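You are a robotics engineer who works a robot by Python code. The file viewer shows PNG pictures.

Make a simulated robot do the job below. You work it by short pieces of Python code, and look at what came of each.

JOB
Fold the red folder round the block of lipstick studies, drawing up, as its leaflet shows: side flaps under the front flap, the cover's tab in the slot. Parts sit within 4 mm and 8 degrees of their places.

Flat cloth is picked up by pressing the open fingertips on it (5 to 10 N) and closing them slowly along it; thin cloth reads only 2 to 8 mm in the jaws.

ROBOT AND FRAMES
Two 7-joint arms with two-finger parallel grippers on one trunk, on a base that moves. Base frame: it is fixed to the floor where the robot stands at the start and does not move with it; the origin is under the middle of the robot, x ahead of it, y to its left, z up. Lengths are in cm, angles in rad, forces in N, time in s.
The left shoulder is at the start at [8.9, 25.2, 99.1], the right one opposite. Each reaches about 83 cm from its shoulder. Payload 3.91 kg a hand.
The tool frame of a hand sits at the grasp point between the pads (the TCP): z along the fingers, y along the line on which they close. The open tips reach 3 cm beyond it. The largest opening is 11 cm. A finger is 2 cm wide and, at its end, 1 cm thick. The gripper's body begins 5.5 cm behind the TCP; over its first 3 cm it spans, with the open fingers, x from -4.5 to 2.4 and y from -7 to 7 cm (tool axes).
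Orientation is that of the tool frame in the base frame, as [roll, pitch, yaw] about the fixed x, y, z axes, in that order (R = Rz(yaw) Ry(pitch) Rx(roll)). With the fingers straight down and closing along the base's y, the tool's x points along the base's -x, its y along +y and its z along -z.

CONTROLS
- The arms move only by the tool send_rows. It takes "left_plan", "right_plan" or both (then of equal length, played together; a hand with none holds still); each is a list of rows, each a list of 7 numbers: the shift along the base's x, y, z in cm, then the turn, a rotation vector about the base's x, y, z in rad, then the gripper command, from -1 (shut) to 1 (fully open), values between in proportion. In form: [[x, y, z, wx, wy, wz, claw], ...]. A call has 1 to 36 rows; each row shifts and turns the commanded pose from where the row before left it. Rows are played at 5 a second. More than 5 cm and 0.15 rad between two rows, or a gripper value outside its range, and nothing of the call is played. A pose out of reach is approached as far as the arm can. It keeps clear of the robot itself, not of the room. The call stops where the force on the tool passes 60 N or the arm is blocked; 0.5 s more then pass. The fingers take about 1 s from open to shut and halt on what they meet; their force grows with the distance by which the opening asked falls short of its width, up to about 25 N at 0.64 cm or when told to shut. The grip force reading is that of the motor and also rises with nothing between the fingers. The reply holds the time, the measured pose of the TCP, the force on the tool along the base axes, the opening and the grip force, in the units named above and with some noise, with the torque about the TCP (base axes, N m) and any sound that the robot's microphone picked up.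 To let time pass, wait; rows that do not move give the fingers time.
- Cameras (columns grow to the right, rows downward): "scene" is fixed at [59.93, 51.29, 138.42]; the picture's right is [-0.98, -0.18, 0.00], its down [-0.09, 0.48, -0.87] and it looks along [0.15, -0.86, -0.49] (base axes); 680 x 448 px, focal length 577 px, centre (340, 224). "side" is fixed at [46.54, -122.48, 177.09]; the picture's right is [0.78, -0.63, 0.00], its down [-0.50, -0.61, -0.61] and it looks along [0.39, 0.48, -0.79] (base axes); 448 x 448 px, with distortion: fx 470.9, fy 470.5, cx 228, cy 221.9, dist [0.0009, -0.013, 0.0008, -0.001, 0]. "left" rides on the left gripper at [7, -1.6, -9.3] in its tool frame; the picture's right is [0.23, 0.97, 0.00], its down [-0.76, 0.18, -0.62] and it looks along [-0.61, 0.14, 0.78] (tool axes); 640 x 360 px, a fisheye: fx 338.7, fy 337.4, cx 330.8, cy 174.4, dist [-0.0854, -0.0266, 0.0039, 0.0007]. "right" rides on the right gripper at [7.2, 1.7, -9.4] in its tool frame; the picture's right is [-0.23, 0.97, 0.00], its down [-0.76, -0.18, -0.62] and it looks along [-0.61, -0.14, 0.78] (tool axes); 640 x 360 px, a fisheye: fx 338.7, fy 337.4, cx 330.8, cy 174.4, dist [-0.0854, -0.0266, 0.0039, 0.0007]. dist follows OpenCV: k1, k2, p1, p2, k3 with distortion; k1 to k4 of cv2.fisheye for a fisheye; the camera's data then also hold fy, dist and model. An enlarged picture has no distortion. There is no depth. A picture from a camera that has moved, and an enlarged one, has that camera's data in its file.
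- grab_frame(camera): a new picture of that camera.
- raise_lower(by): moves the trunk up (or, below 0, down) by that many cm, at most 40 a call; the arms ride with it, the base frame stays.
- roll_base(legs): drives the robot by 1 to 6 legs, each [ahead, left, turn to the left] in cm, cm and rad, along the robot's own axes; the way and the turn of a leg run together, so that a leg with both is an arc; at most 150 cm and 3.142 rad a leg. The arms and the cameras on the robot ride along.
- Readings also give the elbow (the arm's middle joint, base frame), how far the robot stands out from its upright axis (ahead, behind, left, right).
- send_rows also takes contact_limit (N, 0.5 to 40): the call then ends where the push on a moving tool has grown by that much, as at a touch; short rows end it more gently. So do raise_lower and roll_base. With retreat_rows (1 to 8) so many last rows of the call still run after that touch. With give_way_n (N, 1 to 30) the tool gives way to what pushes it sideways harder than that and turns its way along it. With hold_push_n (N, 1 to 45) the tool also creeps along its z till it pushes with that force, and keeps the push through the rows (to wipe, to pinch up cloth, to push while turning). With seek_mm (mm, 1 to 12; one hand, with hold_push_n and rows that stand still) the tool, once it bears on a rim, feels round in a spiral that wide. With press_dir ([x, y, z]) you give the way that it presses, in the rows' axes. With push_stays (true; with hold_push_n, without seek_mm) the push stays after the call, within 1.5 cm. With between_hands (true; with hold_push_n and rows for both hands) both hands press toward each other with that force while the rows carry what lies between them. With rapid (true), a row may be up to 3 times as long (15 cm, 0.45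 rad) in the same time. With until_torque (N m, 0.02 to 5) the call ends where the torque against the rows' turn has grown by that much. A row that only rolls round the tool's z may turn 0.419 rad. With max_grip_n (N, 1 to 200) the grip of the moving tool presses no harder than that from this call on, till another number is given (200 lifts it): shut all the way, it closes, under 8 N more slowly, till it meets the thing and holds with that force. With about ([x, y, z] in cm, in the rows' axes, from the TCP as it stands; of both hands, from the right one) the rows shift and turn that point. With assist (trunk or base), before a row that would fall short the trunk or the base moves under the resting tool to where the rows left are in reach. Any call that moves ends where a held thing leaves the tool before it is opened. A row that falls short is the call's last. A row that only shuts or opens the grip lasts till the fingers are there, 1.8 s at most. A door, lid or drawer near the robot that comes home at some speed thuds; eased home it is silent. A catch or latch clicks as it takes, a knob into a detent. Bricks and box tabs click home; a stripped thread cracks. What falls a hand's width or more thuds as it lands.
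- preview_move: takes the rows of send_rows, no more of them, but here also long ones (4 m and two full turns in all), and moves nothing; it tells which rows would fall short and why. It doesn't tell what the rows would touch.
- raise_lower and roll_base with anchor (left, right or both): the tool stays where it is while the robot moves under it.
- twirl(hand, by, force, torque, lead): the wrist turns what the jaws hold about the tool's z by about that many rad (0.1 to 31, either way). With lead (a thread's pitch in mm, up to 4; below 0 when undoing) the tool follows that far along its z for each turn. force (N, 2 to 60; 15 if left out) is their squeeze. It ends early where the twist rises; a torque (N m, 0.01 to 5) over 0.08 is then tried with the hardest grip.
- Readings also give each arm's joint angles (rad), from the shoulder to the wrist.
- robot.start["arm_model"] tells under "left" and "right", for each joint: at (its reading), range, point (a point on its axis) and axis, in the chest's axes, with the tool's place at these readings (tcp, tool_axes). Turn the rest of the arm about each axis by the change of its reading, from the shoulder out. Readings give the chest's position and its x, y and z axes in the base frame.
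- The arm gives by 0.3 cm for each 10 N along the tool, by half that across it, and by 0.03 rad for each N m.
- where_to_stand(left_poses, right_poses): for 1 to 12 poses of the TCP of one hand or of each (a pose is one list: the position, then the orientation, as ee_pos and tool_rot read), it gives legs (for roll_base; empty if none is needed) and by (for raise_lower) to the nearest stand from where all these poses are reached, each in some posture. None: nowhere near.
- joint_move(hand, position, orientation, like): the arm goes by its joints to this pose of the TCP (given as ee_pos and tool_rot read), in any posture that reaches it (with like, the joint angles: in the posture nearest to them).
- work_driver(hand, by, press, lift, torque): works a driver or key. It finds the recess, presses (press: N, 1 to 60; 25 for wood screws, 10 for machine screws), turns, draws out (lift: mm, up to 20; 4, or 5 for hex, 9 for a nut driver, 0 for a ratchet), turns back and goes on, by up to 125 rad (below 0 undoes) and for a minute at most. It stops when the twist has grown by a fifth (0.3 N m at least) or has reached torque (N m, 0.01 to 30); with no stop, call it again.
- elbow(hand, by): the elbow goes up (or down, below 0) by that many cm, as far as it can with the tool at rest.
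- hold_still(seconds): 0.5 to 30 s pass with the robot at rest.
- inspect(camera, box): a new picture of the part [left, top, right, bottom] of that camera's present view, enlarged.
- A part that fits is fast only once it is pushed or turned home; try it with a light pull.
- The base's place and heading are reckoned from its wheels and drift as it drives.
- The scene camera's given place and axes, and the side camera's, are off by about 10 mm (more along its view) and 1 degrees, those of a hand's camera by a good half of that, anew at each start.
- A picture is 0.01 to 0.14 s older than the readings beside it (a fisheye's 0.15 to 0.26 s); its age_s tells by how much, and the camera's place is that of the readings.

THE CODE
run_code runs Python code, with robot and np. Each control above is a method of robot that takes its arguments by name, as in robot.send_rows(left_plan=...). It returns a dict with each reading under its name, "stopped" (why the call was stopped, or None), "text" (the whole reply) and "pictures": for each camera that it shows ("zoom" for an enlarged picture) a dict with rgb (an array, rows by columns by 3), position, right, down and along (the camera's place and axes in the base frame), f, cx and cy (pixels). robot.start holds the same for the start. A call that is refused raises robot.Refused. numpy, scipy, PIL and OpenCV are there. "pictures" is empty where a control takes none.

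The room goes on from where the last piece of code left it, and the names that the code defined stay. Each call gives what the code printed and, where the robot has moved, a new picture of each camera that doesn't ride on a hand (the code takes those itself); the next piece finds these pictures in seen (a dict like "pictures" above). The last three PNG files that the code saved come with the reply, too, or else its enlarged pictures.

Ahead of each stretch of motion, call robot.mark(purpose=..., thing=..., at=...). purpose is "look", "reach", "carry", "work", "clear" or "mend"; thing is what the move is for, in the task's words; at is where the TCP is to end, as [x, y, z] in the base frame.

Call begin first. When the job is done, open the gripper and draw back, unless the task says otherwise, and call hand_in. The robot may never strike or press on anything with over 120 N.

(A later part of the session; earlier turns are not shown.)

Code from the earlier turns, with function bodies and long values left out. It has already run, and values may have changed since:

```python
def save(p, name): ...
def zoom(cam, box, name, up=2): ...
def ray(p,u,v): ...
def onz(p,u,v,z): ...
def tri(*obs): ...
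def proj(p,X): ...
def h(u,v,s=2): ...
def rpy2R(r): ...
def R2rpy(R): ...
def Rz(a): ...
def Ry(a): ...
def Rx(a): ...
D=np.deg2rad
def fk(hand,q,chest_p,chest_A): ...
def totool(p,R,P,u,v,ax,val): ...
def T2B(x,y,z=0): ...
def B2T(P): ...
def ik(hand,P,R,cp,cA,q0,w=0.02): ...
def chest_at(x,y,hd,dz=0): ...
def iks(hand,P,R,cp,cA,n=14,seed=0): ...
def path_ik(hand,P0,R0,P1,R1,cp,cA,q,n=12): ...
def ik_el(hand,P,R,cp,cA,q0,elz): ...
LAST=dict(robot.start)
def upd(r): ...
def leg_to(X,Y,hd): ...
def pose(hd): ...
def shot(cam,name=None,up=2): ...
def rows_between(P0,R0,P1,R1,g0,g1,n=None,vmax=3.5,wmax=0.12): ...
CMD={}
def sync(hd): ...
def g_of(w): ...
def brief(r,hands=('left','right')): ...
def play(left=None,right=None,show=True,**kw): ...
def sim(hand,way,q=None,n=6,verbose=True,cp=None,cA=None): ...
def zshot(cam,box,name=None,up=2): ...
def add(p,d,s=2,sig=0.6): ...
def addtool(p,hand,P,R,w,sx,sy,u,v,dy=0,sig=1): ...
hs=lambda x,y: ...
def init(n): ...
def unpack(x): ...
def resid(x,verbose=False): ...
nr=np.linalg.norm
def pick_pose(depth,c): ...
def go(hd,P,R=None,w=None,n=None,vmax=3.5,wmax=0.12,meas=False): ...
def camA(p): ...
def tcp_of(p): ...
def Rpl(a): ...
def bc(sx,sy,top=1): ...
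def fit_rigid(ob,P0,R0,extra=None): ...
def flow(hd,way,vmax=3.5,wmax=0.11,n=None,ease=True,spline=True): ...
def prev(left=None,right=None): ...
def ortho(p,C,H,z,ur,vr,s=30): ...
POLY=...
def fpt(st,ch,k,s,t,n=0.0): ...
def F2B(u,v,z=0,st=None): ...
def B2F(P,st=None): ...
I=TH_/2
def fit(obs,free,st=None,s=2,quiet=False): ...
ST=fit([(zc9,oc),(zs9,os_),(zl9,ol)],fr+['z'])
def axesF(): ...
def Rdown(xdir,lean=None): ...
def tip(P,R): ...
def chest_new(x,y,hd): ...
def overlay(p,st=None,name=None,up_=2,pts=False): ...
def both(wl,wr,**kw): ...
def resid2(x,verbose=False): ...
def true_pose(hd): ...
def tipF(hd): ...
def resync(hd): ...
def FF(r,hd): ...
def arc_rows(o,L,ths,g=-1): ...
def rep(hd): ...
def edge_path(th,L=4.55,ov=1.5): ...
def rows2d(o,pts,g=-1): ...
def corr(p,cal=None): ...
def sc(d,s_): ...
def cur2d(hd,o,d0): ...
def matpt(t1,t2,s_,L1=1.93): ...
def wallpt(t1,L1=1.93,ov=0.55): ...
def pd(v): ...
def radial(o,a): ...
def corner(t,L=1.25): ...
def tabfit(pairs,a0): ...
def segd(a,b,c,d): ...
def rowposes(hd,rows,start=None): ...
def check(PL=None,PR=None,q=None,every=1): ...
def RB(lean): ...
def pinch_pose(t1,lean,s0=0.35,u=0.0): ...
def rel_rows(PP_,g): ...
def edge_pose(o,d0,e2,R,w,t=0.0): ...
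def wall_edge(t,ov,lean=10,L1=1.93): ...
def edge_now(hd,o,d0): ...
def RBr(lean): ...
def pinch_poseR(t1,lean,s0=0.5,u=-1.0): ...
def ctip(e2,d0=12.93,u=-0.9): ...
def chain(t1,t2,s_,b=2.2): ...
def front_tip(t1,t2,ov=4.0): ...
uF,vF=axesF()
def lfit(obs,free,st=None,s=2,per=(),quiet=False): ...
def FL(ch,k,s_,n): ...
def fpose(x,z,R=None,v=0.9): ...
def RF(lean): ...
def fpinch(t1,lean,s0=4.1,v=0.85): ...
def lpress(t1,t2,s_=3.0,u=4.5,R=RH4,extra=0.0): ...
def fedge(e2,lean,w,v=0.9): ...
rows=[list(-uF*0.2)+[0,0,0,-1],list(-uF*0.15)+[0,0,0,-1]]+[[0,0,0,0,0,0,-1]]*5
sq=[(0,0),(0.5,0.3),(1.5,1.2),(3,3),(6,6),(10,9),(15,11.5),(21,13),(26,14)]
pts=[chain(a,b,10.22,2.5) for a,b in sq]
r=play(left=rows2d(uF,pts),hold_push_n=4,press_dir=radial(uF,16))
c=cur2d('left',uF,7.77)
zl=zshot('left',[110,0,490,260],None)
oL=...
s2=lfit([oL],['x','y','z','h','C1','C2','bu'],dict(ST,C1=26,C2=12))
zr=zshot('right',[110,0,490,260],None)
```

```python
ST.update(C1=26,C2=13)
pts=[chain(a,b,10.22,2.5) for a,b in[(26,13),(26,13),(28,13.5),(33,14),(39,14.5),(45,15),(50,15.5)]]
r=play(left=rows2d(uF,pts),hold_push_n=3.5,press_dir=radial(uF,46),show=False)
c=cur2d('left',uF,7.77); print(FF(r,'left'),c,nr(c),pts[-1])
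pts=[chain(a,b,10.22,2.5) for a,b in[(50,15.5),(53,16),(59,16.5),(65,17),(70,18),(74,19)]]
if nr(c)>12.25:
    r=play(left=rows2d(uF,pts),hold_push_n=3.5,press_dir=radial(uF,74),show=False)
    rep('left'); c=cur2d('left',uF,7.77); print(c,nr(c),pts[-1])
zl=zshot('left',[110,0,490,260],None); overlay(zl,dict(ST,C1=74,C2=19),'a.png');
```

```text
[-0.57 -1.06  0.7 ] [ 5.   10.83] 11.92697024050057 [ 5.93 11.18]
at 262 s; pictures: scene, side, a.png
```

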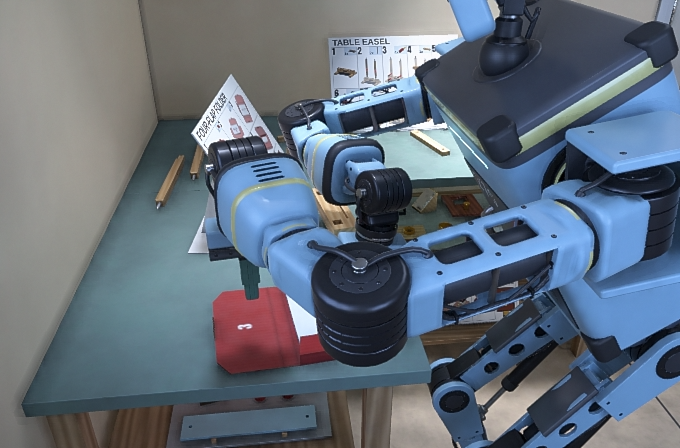

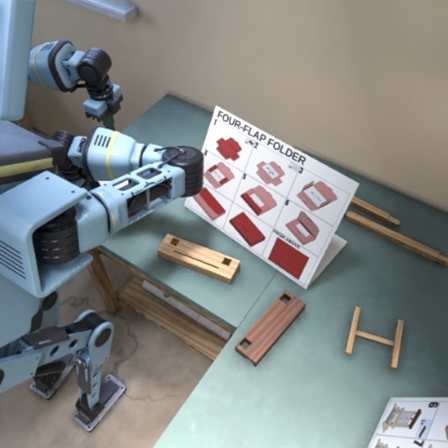

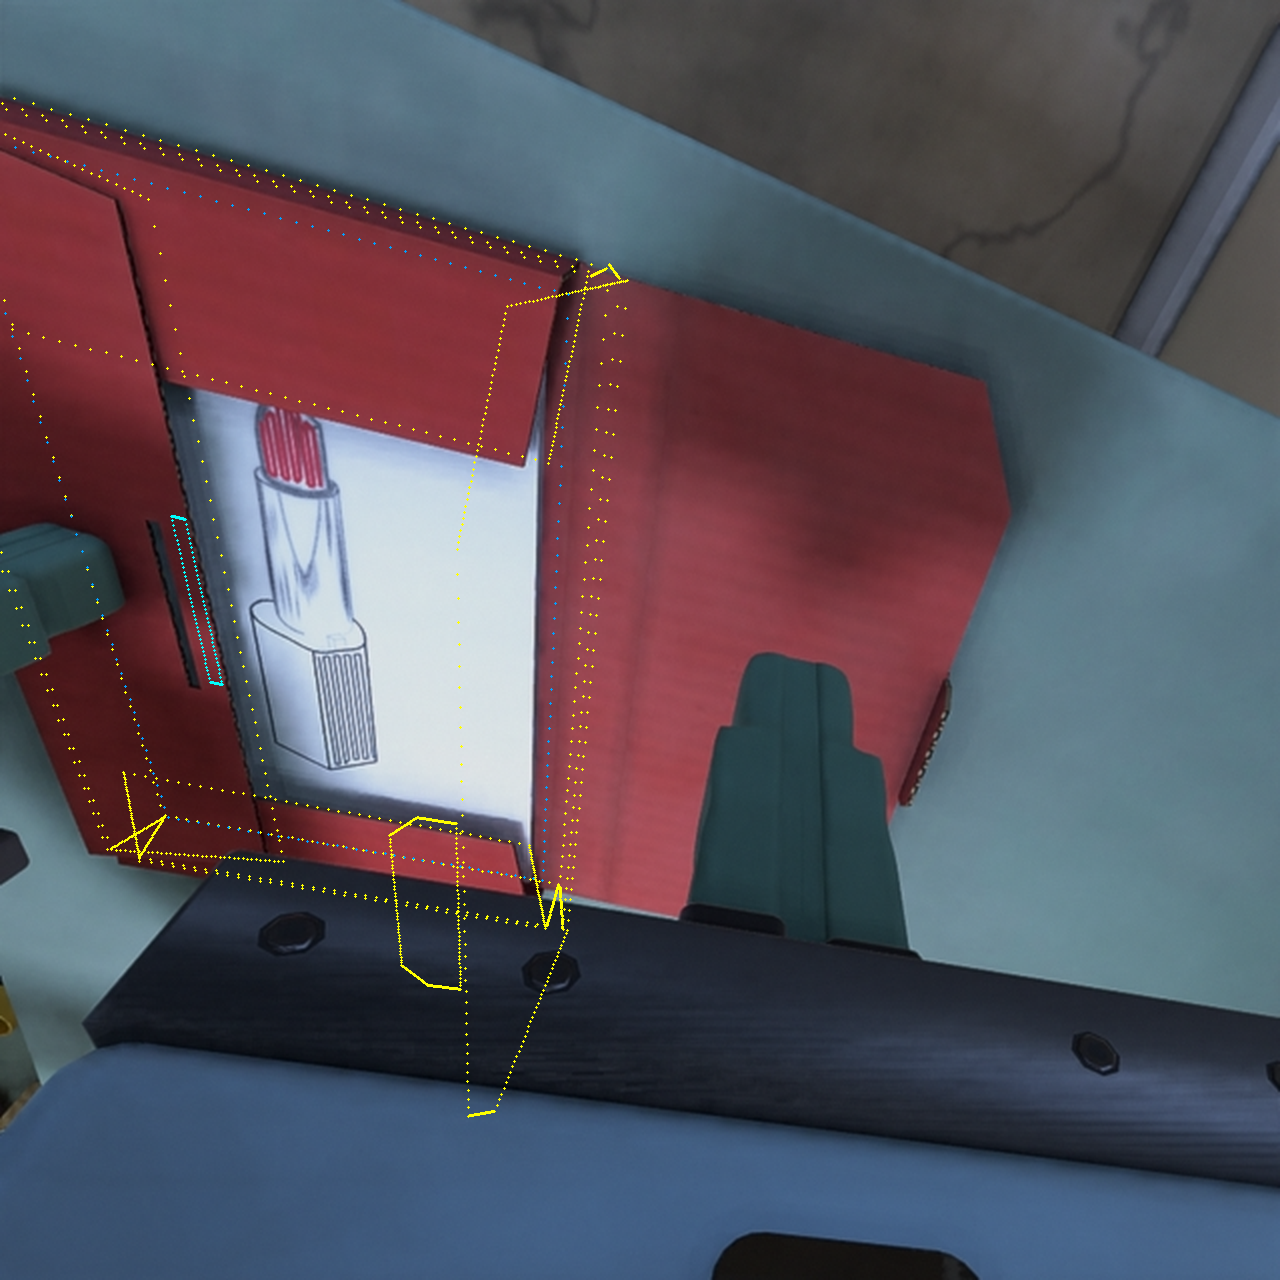

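```python
pl=shot('left','a_left.png'); pr=shot('right','a_right.png'); ps=zshot('scene',[240,220,440,400],'a_scene.png',2)
```

```text
at 262 s; pictures: a_left.png, a_right.png, a_scene.png
```

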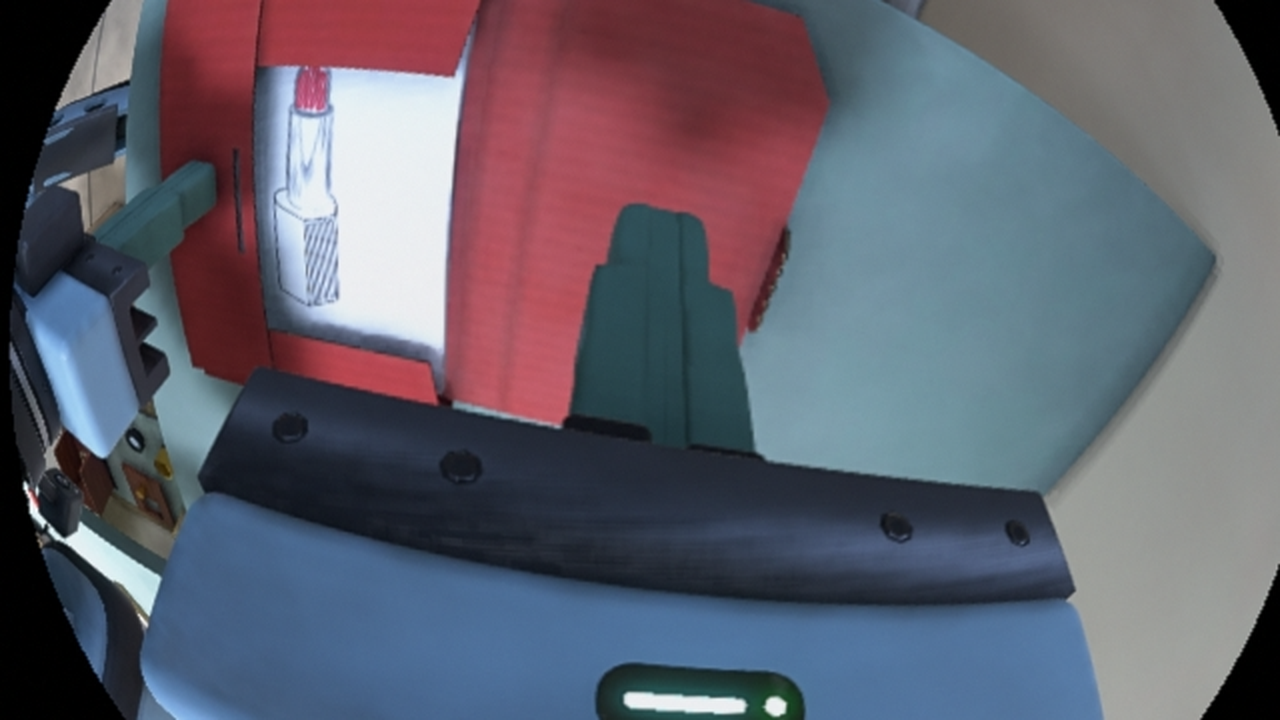

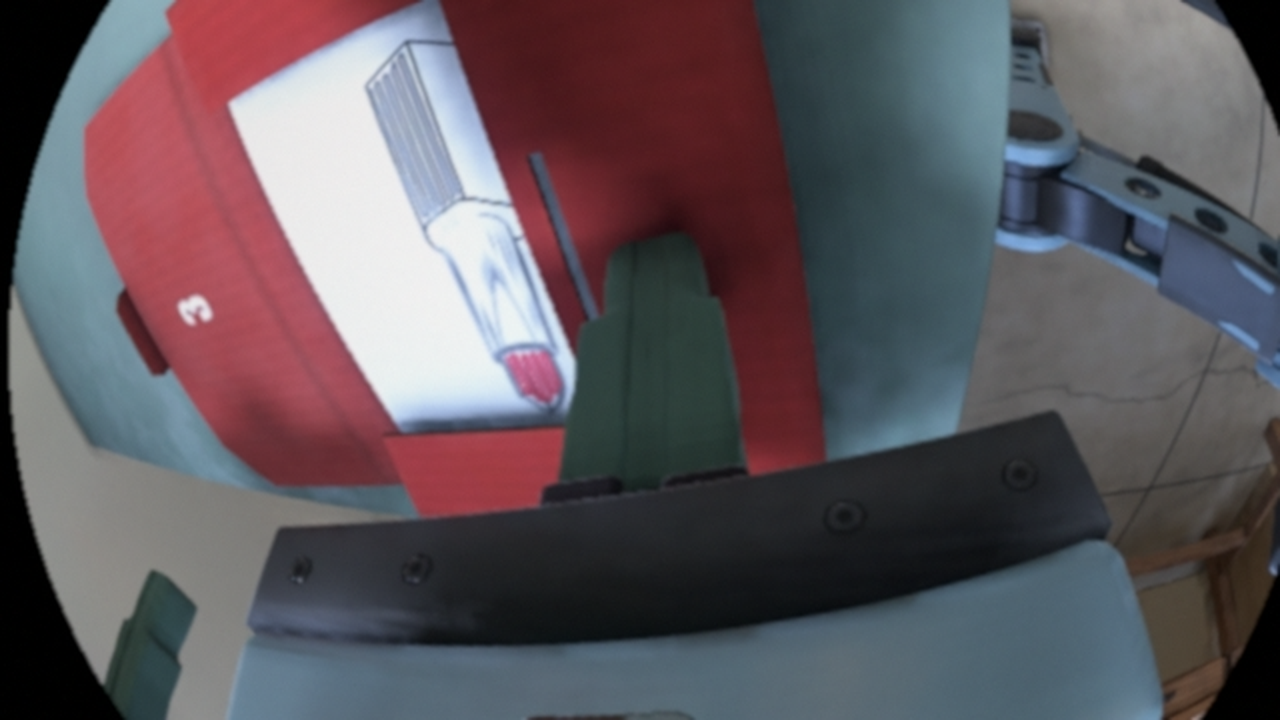

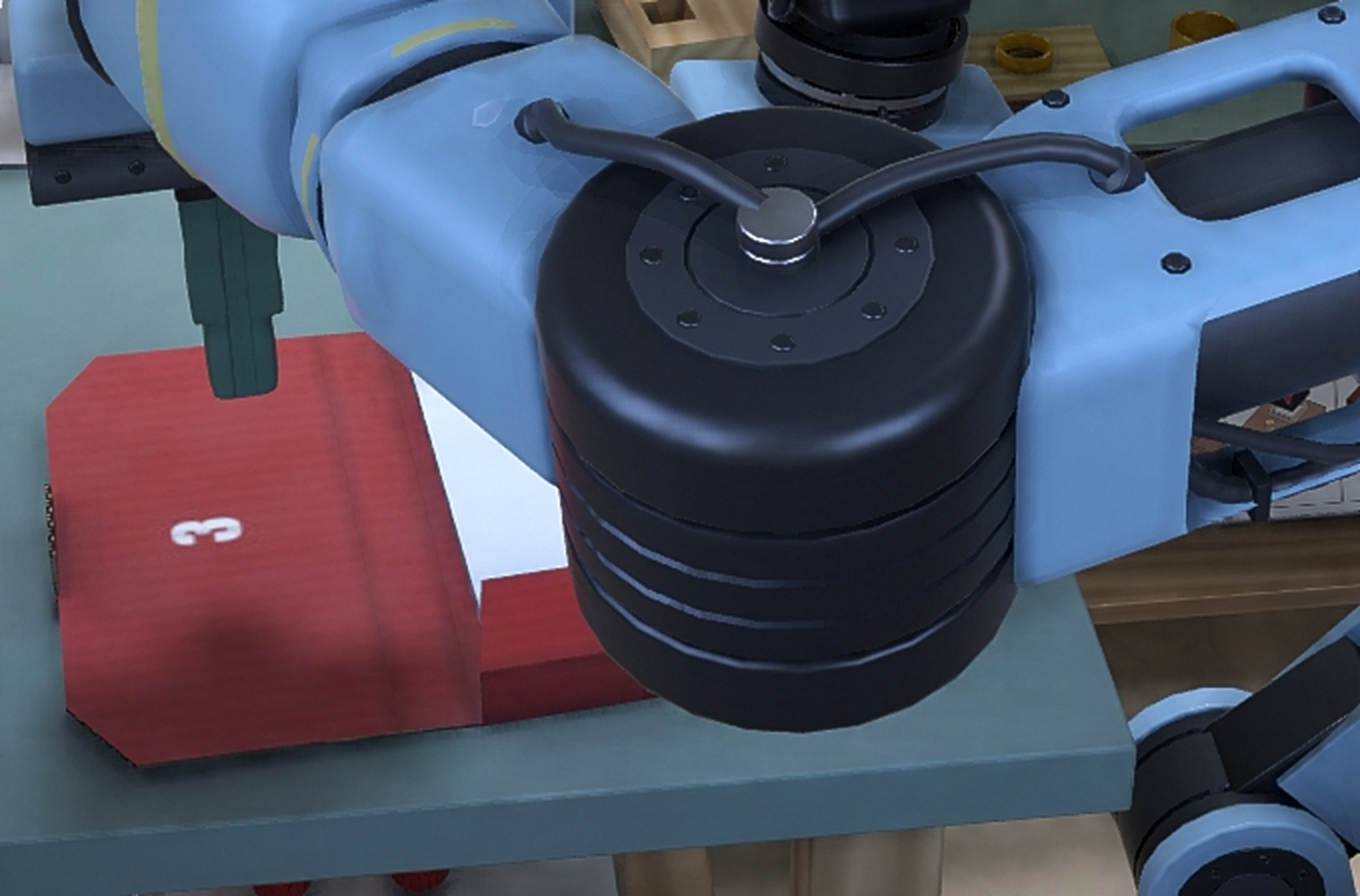

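```python
print(ps['rgb'].shape, POLY['C'])
obs=[(ps,{('C',2,10.22,7.92,0):(66,709),('C',2,8.15,11,0):(138,765),('C',2,10.22,-7.92,0):(47,411),('C',2,8.15,-11,0):(97,356),('C',1,0,11,0):(481,723)},[]),
     (pl,{('C',2,10.22,-7.92,0):(829,103),('C',2,8.15,-11,0):(803,17)},[]),
     (pr,{('C',2,10.22,7.92,0):(86,190),('C',2,8.15,11,0):(86,128),('C',2,8.15,-11,0):(275,484)},[])]
s1=lfit(obs[:1],['C1','C2'],dict(ST,C1=5,C2=3),per=('x','y','z','h'))
s2=lfit(obs,['C1','C2'],dict(ST,C1=5,C2=3),per=('x','y','z','h'))
overlay(ps,s1,'a_scene.png'); overlay(pl,s1,'a_left.png'); overlay(pr,s1,'a_right.png')
print(chain(s1['C1'],s1['C2'],10.22,2.5))
```

```text
(448, 680, 3) [[(0, 11), (2.5, 11), (2.5, -11), (0, -11)], [(0, 11), (8.15, 11), (10.22, 7.92), (10.22, -7.92), (8.15, -11), (0, -11)], [(0, 2.48), (0.72, 2.48), (1.25, 1.92), (1.25, -1.92), (0.72, -2.48), (0, -2.48)]]
rms 0.57 max 1.0 {'C1': '10.02±8.11', 'C2': '-9.16±10.25'}
rms 71.26 max 334.2 {'C1': '2.77±11.22', 'C2': '-0.32±14.12'}
[12.68  0.49]
at 262 s; pictures: a_scene.png, a_left.png, a_right.png
```

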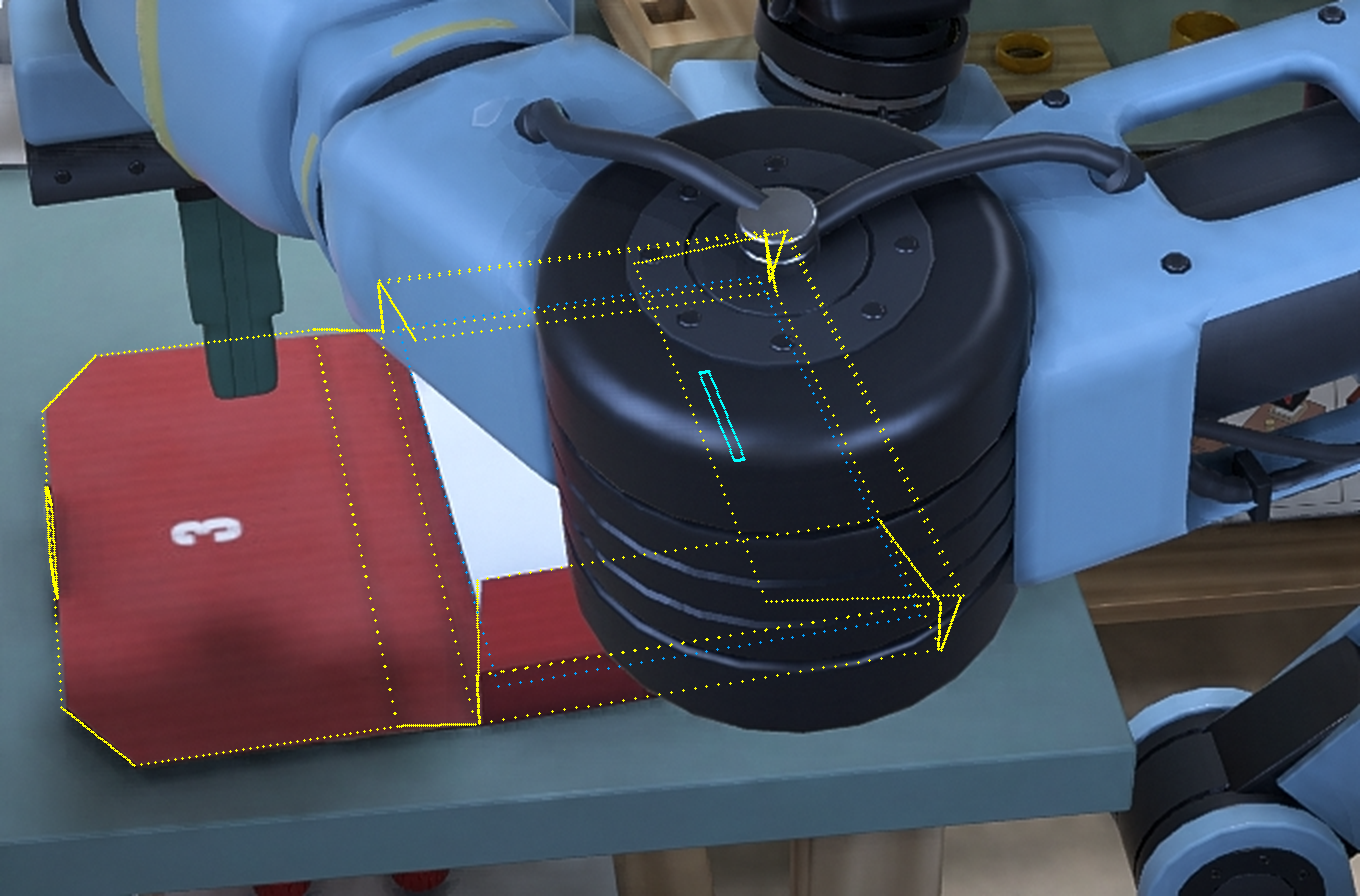

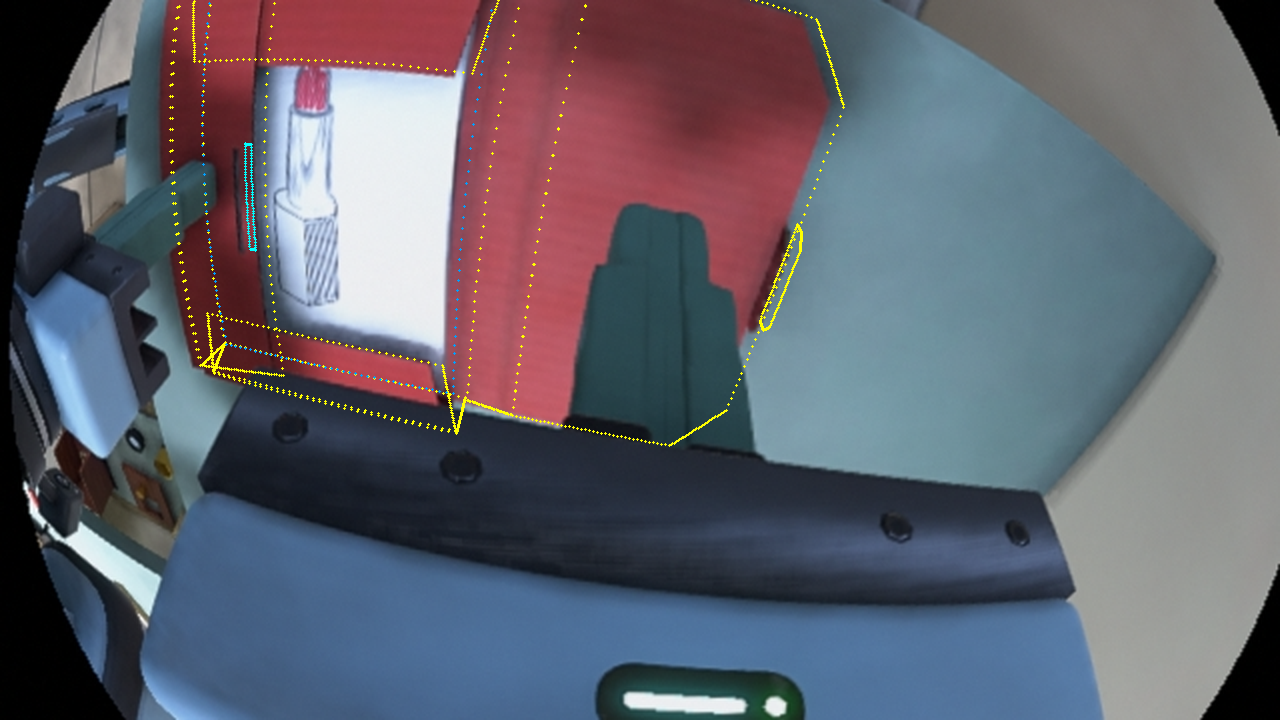

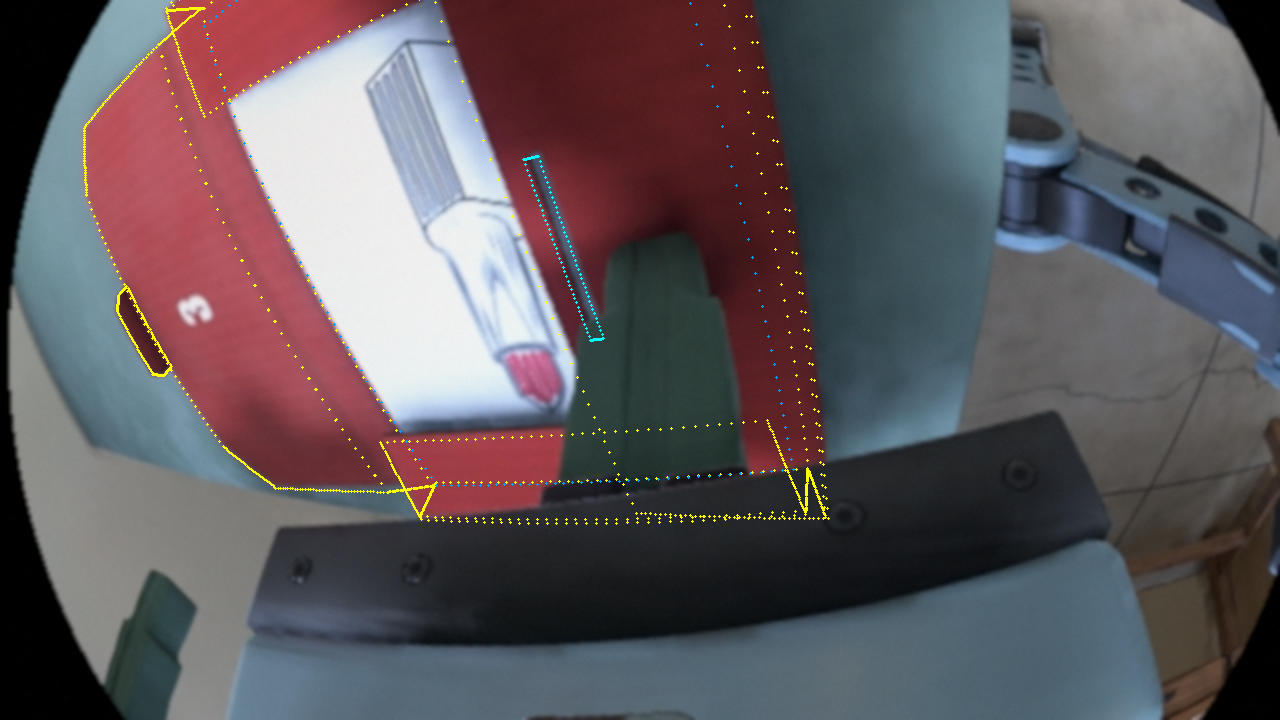

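```python
ST['C1'],ST['C2']=2.5,0.2
def RC(lam): return Rdown(vF,[(uF,lam)])
def cpose(E,lam,v=4.5):
    R=RC(lam); t=np.array(E)+np.array([np.cos(D(lam)),-np.sin(D(lam))])
    return (tip(F2B(7.77+t[0],v,t[1]),R),R)
def cE(t1,t2,ov,lam):
    """E when the cover's end edge rests on the finger face, ov above its bottom edge"""
    return chain(t1,t2,10.22,2.5)-ov*np.array([np.sin(D(lam)),np.cos(D(lam))])
def cE2(t1,t2,s,lam):
    """E when the finger's lowest bottom edge bears on the cover's outer face at s"""
    p=chain(t1,t2,s,2.5)
    if t1+t2>180-lam:
        n=np.array([np.sin(D(t1+t2)),-np.cos(D(t1+t2))]); d=2*np.array([np.cos(D(lam)),-np.sin(D(lam))]); p=p-n*(d@n)
    return p
print(cur2d('left',uF,7.77),B2F(CMD['left'][0]),CMD['left'][2],LAST['left_gripper_width'])
P=[cpose((13.2,3),0),cpose((13,0),0),cpose(cE(20,10,.5,22),22),cpose(cE(35,13,1.6,30),30),cpose(cE(50,15,1.8,30),30),cpose(cE2(75,15,6,32),32),cpose(cE2(92,20,5,35),35),cpose(cE2(92,50,5.8,35),35),cpose(cE2(92,80,6.5,35),35),cpose(cE2(90,90,6.7,35),35)]
check(P,None)
rows=rel_rows([(CMD['left'][0],CMD['left'][1])]+P,-1)
print(prev(left=rows))
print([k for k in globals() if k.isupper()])
```

```text
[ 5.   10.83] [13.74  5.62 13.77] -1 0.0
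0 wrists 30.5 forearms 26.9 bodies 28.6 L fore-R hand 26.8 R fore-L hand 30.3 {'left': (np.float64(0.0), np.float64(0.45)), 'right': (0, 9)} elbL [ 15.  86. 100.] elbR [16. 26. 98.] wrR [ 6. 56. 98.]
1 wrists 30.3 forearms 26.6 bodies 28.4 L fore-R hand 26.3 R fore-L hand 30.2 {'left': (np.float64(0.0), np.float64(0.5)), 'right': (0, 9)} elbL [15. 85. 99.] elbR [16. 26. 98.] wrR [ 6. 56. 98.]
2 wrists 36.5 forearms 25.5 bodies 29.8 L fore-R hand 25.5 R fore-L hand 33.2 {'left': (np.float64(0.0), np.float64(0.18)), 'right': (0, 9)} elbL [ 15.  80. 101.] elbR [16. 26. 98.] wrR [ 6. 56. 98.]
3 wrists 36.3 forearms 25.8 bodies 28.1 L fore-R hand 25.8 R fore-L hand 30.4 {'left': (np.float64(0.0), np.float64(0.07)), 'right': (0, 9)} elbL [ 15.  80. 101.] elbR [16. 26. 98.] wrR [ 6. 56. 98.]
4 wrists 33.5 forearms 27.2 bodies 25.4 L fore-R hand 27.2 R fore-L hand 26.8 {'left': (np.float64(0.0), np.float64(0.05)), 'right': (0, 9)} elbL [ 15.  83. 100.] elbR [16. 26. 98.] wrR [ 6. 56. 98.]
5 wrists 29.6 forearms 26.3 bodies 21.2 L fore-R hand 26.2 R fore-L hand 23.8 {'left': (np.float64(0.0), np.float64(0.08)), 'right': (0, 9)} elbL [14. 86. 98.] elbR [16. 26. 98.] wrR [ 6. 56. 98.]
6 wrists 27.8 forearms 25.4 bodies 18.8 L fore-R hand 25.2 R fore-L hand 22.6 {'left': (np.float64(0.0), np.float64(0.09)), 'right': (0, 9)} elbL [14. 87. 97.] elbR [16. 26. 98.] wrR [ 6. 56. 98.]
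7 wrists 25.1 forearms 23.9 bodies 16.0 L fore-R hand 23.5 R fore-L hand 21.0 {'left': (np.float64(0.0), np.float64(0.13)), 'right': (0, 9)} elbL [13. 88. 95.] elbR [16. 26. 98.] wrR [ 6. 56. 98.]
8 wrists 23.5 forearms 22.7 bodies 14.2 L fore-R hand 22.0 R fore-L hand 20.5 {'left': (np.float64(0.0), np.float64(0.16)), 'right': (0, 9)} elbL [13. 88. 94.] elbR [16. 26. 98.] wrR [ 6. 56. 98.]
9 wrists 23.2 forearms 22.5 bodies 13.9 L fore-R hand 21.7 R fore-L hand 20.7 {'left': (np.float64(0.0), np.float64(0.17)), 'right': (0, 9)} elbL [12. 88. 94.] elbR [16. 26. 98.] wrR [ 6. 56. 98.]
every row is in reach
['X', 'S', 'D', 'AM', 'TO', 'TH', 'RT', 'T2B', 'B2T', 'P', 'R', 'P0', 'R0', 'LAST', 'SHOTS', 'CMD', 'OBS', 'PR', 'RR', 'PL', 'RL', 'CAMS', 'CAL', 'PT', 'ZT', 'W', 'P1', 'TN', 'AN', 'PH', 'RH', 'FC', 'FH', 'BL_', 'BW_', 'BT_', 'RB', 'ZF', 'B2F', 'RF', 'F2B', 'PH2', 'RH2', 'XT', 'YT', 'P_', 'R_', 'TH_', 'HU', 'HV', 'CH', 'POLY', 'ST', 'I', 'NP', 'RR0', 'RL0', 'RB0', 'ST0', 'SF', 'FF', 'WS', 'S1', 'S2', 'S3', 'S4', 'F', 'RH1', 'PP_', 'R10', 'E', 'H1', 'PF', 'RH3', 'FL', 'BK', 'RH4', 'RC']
at 262 s; pictures: scene, side
```

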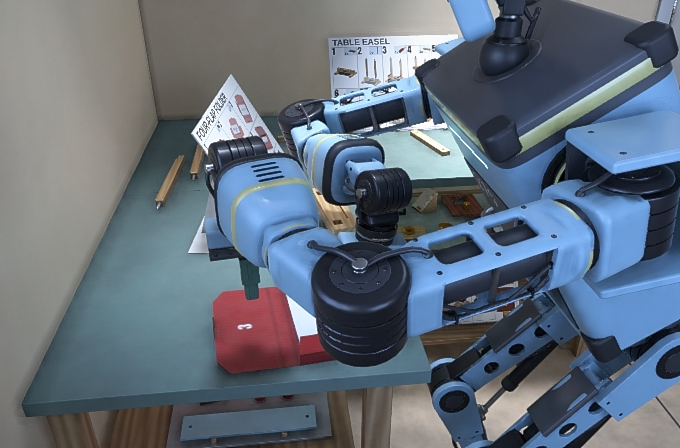

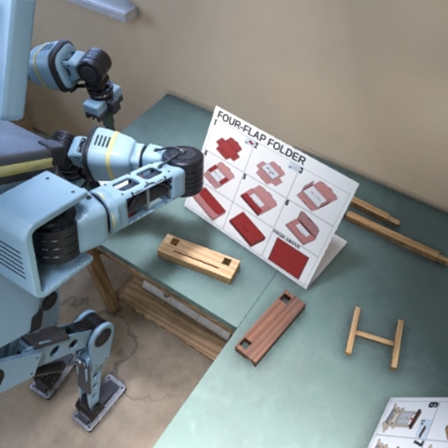

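```python
robot.mark(purpose='mend',thing="folder's cover",at=pd(cpose((12.7,0.0),0)[0]))
rows=flow('left',[cpose((11.5,6.0),0),cpose((13.25,2.0),0),cpose((13.1,0.02),0)],vmax=3.0)
r=play(left=rows)
r=rep('left'); print(cur2d('left',uF,7.77))
zl=zshot('left',[200,0,520,220],'zl.png')
```

```text
t 263.5 stopped=None
 left P[ 93.48 -15.52  76.85] T[35.37 62.67 76.85] rpy[-3.135, -0.002, 1.977] F[-0.2, -0.2, -0.1] tq[0.01, 0.02, -0.01] w0.00 gf17.4
    q[ 1.87  0.17 -1.48  1.13  1.32 -1.51 -0.53] elbowT[15.   85.62 98.59] 
left joints allow a turn about the tool's z of: [2.443, -3.665] chest [43.77, -37.02, 107.93]
left F [-0.34 -0.29  0.  ] tq [ 0.01 -0.04 -0.02] tip [21.87  4.64 -0.02] rep [21.86  4.5  -0.18] | other F [-0.95 -0.68  8.3 ]
[13.1 -0.1]
at 264 s; pictures: scene, side, zl.png
```

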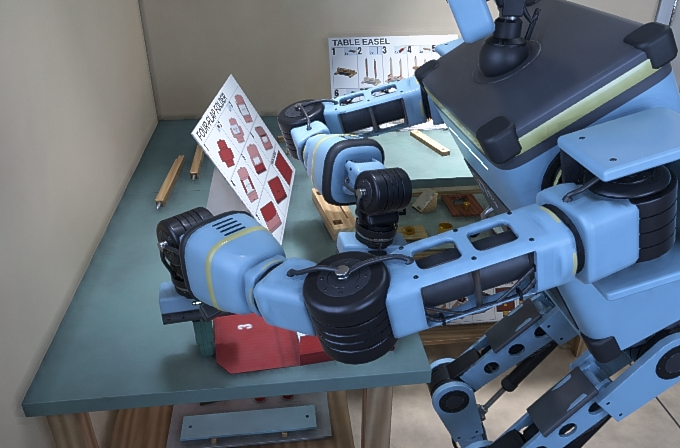

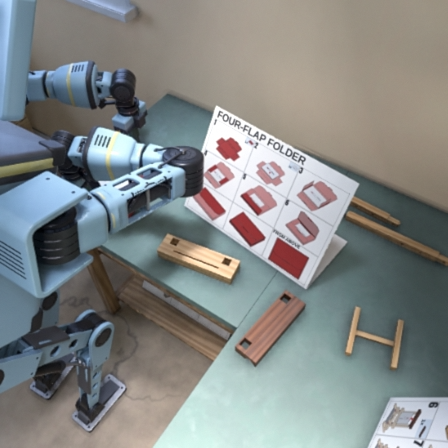

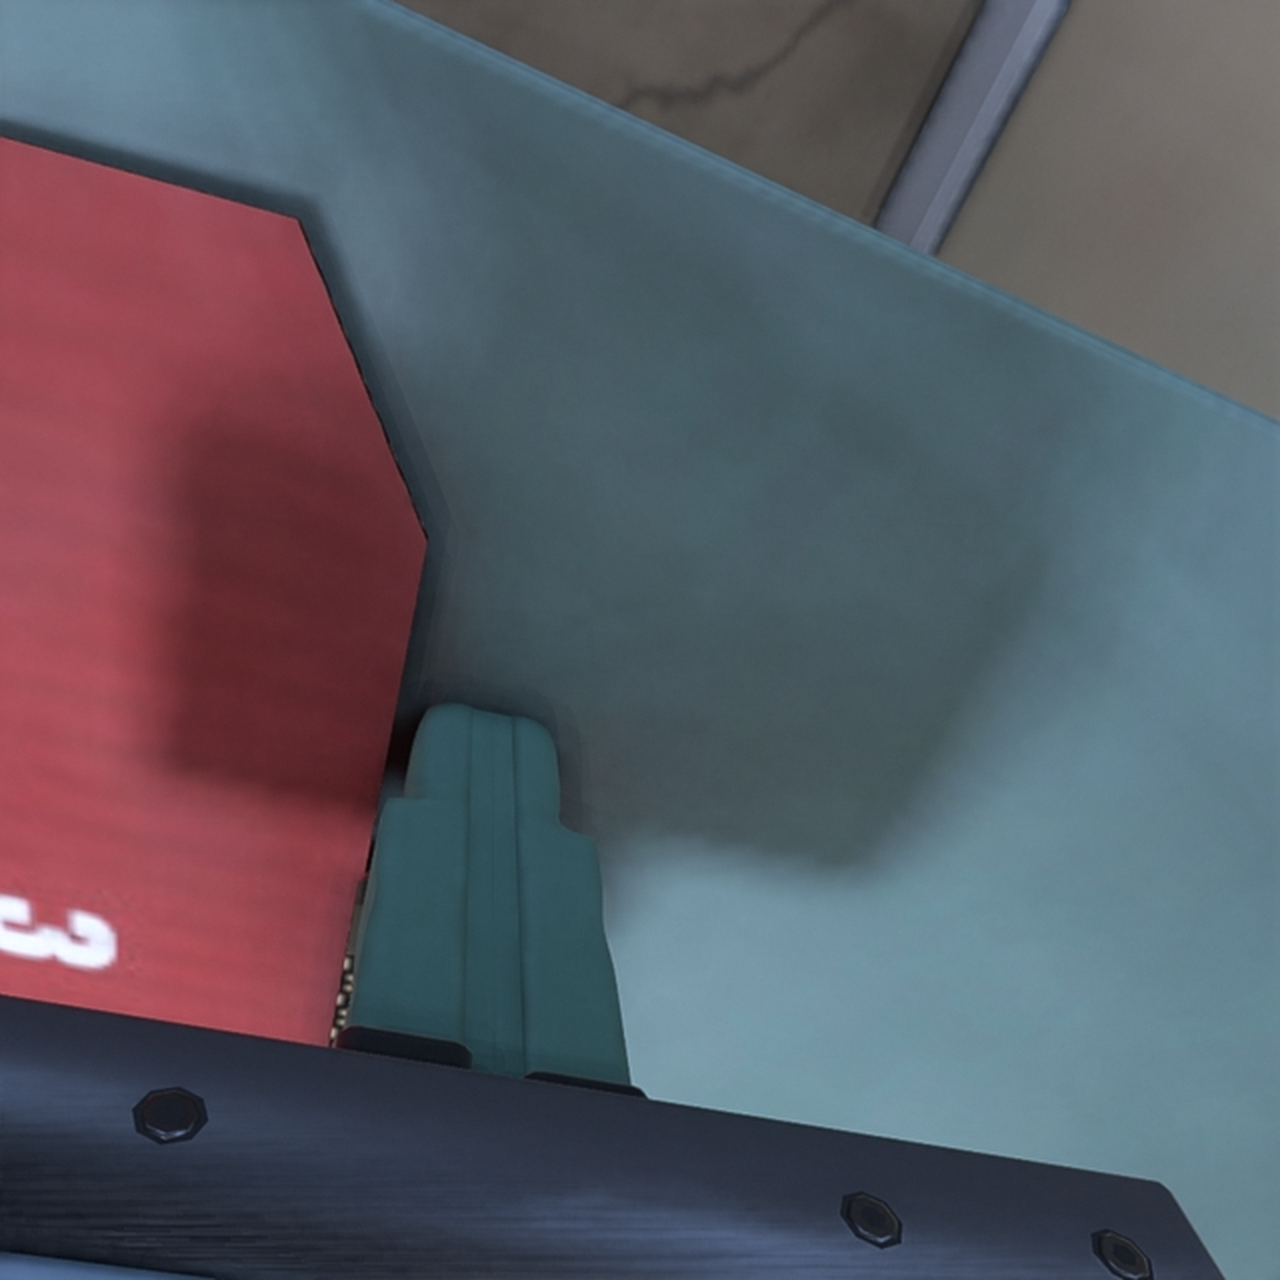

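```python
r=play(left=[[0,0,0,0,0,0,-1]]*4,hold_push_n=5,press_dir=pd(-uF),push_stays=True)
print(r['text'][:600])
print(FF(r,'left'),FF(r,'right'),cur2d('left',uF,7.77))
```

```text
t 265.2 stopped=None
 left P[ 92.94 -15.66  77.05] T[34.81 62.7  77.05] rpy[-3.137, 0.0, 1.977] F[2.8, -0.3, 0.0] tq[0.01, -0.08, 0.02] w0.00 gf17.3
    q[ 1.86  0.18 -1.47  1.16  1.32 -1.52 -0.51] elbowT[14.54 85.74 98.66] 
left joints allow a turn about the tool's z of: [2.443, -4.014] chest [43.79, -37.02, 107.93]
t: 265.2
left_ee_pos: [92.94, -15.66, 77.05]
left_tool_rot: [-3.137, 0.0, 1.977]
left_contact_force: [2.8, -0.3, 0.0]
left_mean force: [0.3, 0.27, -0.03]
left_still pressing with: 5
left_wrist_torque: [0.01, -0.08, 0.02]
left_gripper_width: 0.0
left_grasp_force: 17.3
left_joint angles: [1.864, 0.178, -1.473, 1.164, 1.316, -1.517, -0.511]
left_elbow: [66.81, 0.44, 98.66]
right_ee_pos: [69.86, -29.73, 79.34]
right_tool_rot: [-2.997, 0.004, -1.171]
right_contact_force: [-2.0, -0.1, 8.7]
right_mean force: [-0.66, -0.76, 8.23]
right_still pressing with: 8
right_wrist_torque: [-0.03, 0.06, 0.04]
rig
[ 2.45 -1.39  0.  ] [-1.87  0.7   8.7 ] [12.5   0.06]
at 265 s; pictures: scene, side
```

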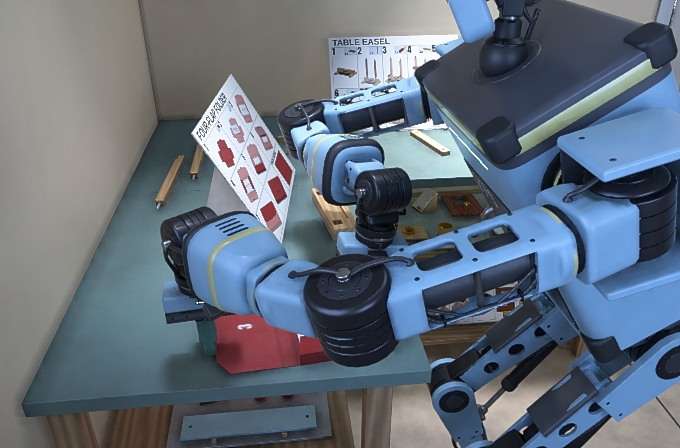

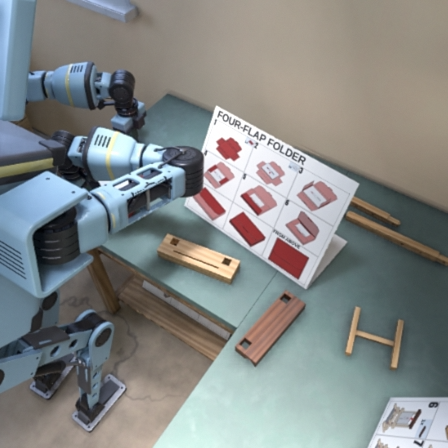

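```python
r=rep('left'); print(cur2d('left',uF,7.77))
zl=zshot('left',[200,0,520,220],'zl.png')
zr=zshot('right',[0,0,420,260],'zr.png'); overlay(zr,ST,'zr.png')
```

```text
left F [ 3.61 -0.47  0.7 ] tq [-0.01 -0.1   0.01] tip [21.3   4.62  0.1 ] rep [21.32  4.6   0.08] | other F [-2.41 -1.03  8.2 ]
[12.54  0.09]
at 266 s; pictures: scene, side, zl.png, zr.png
```

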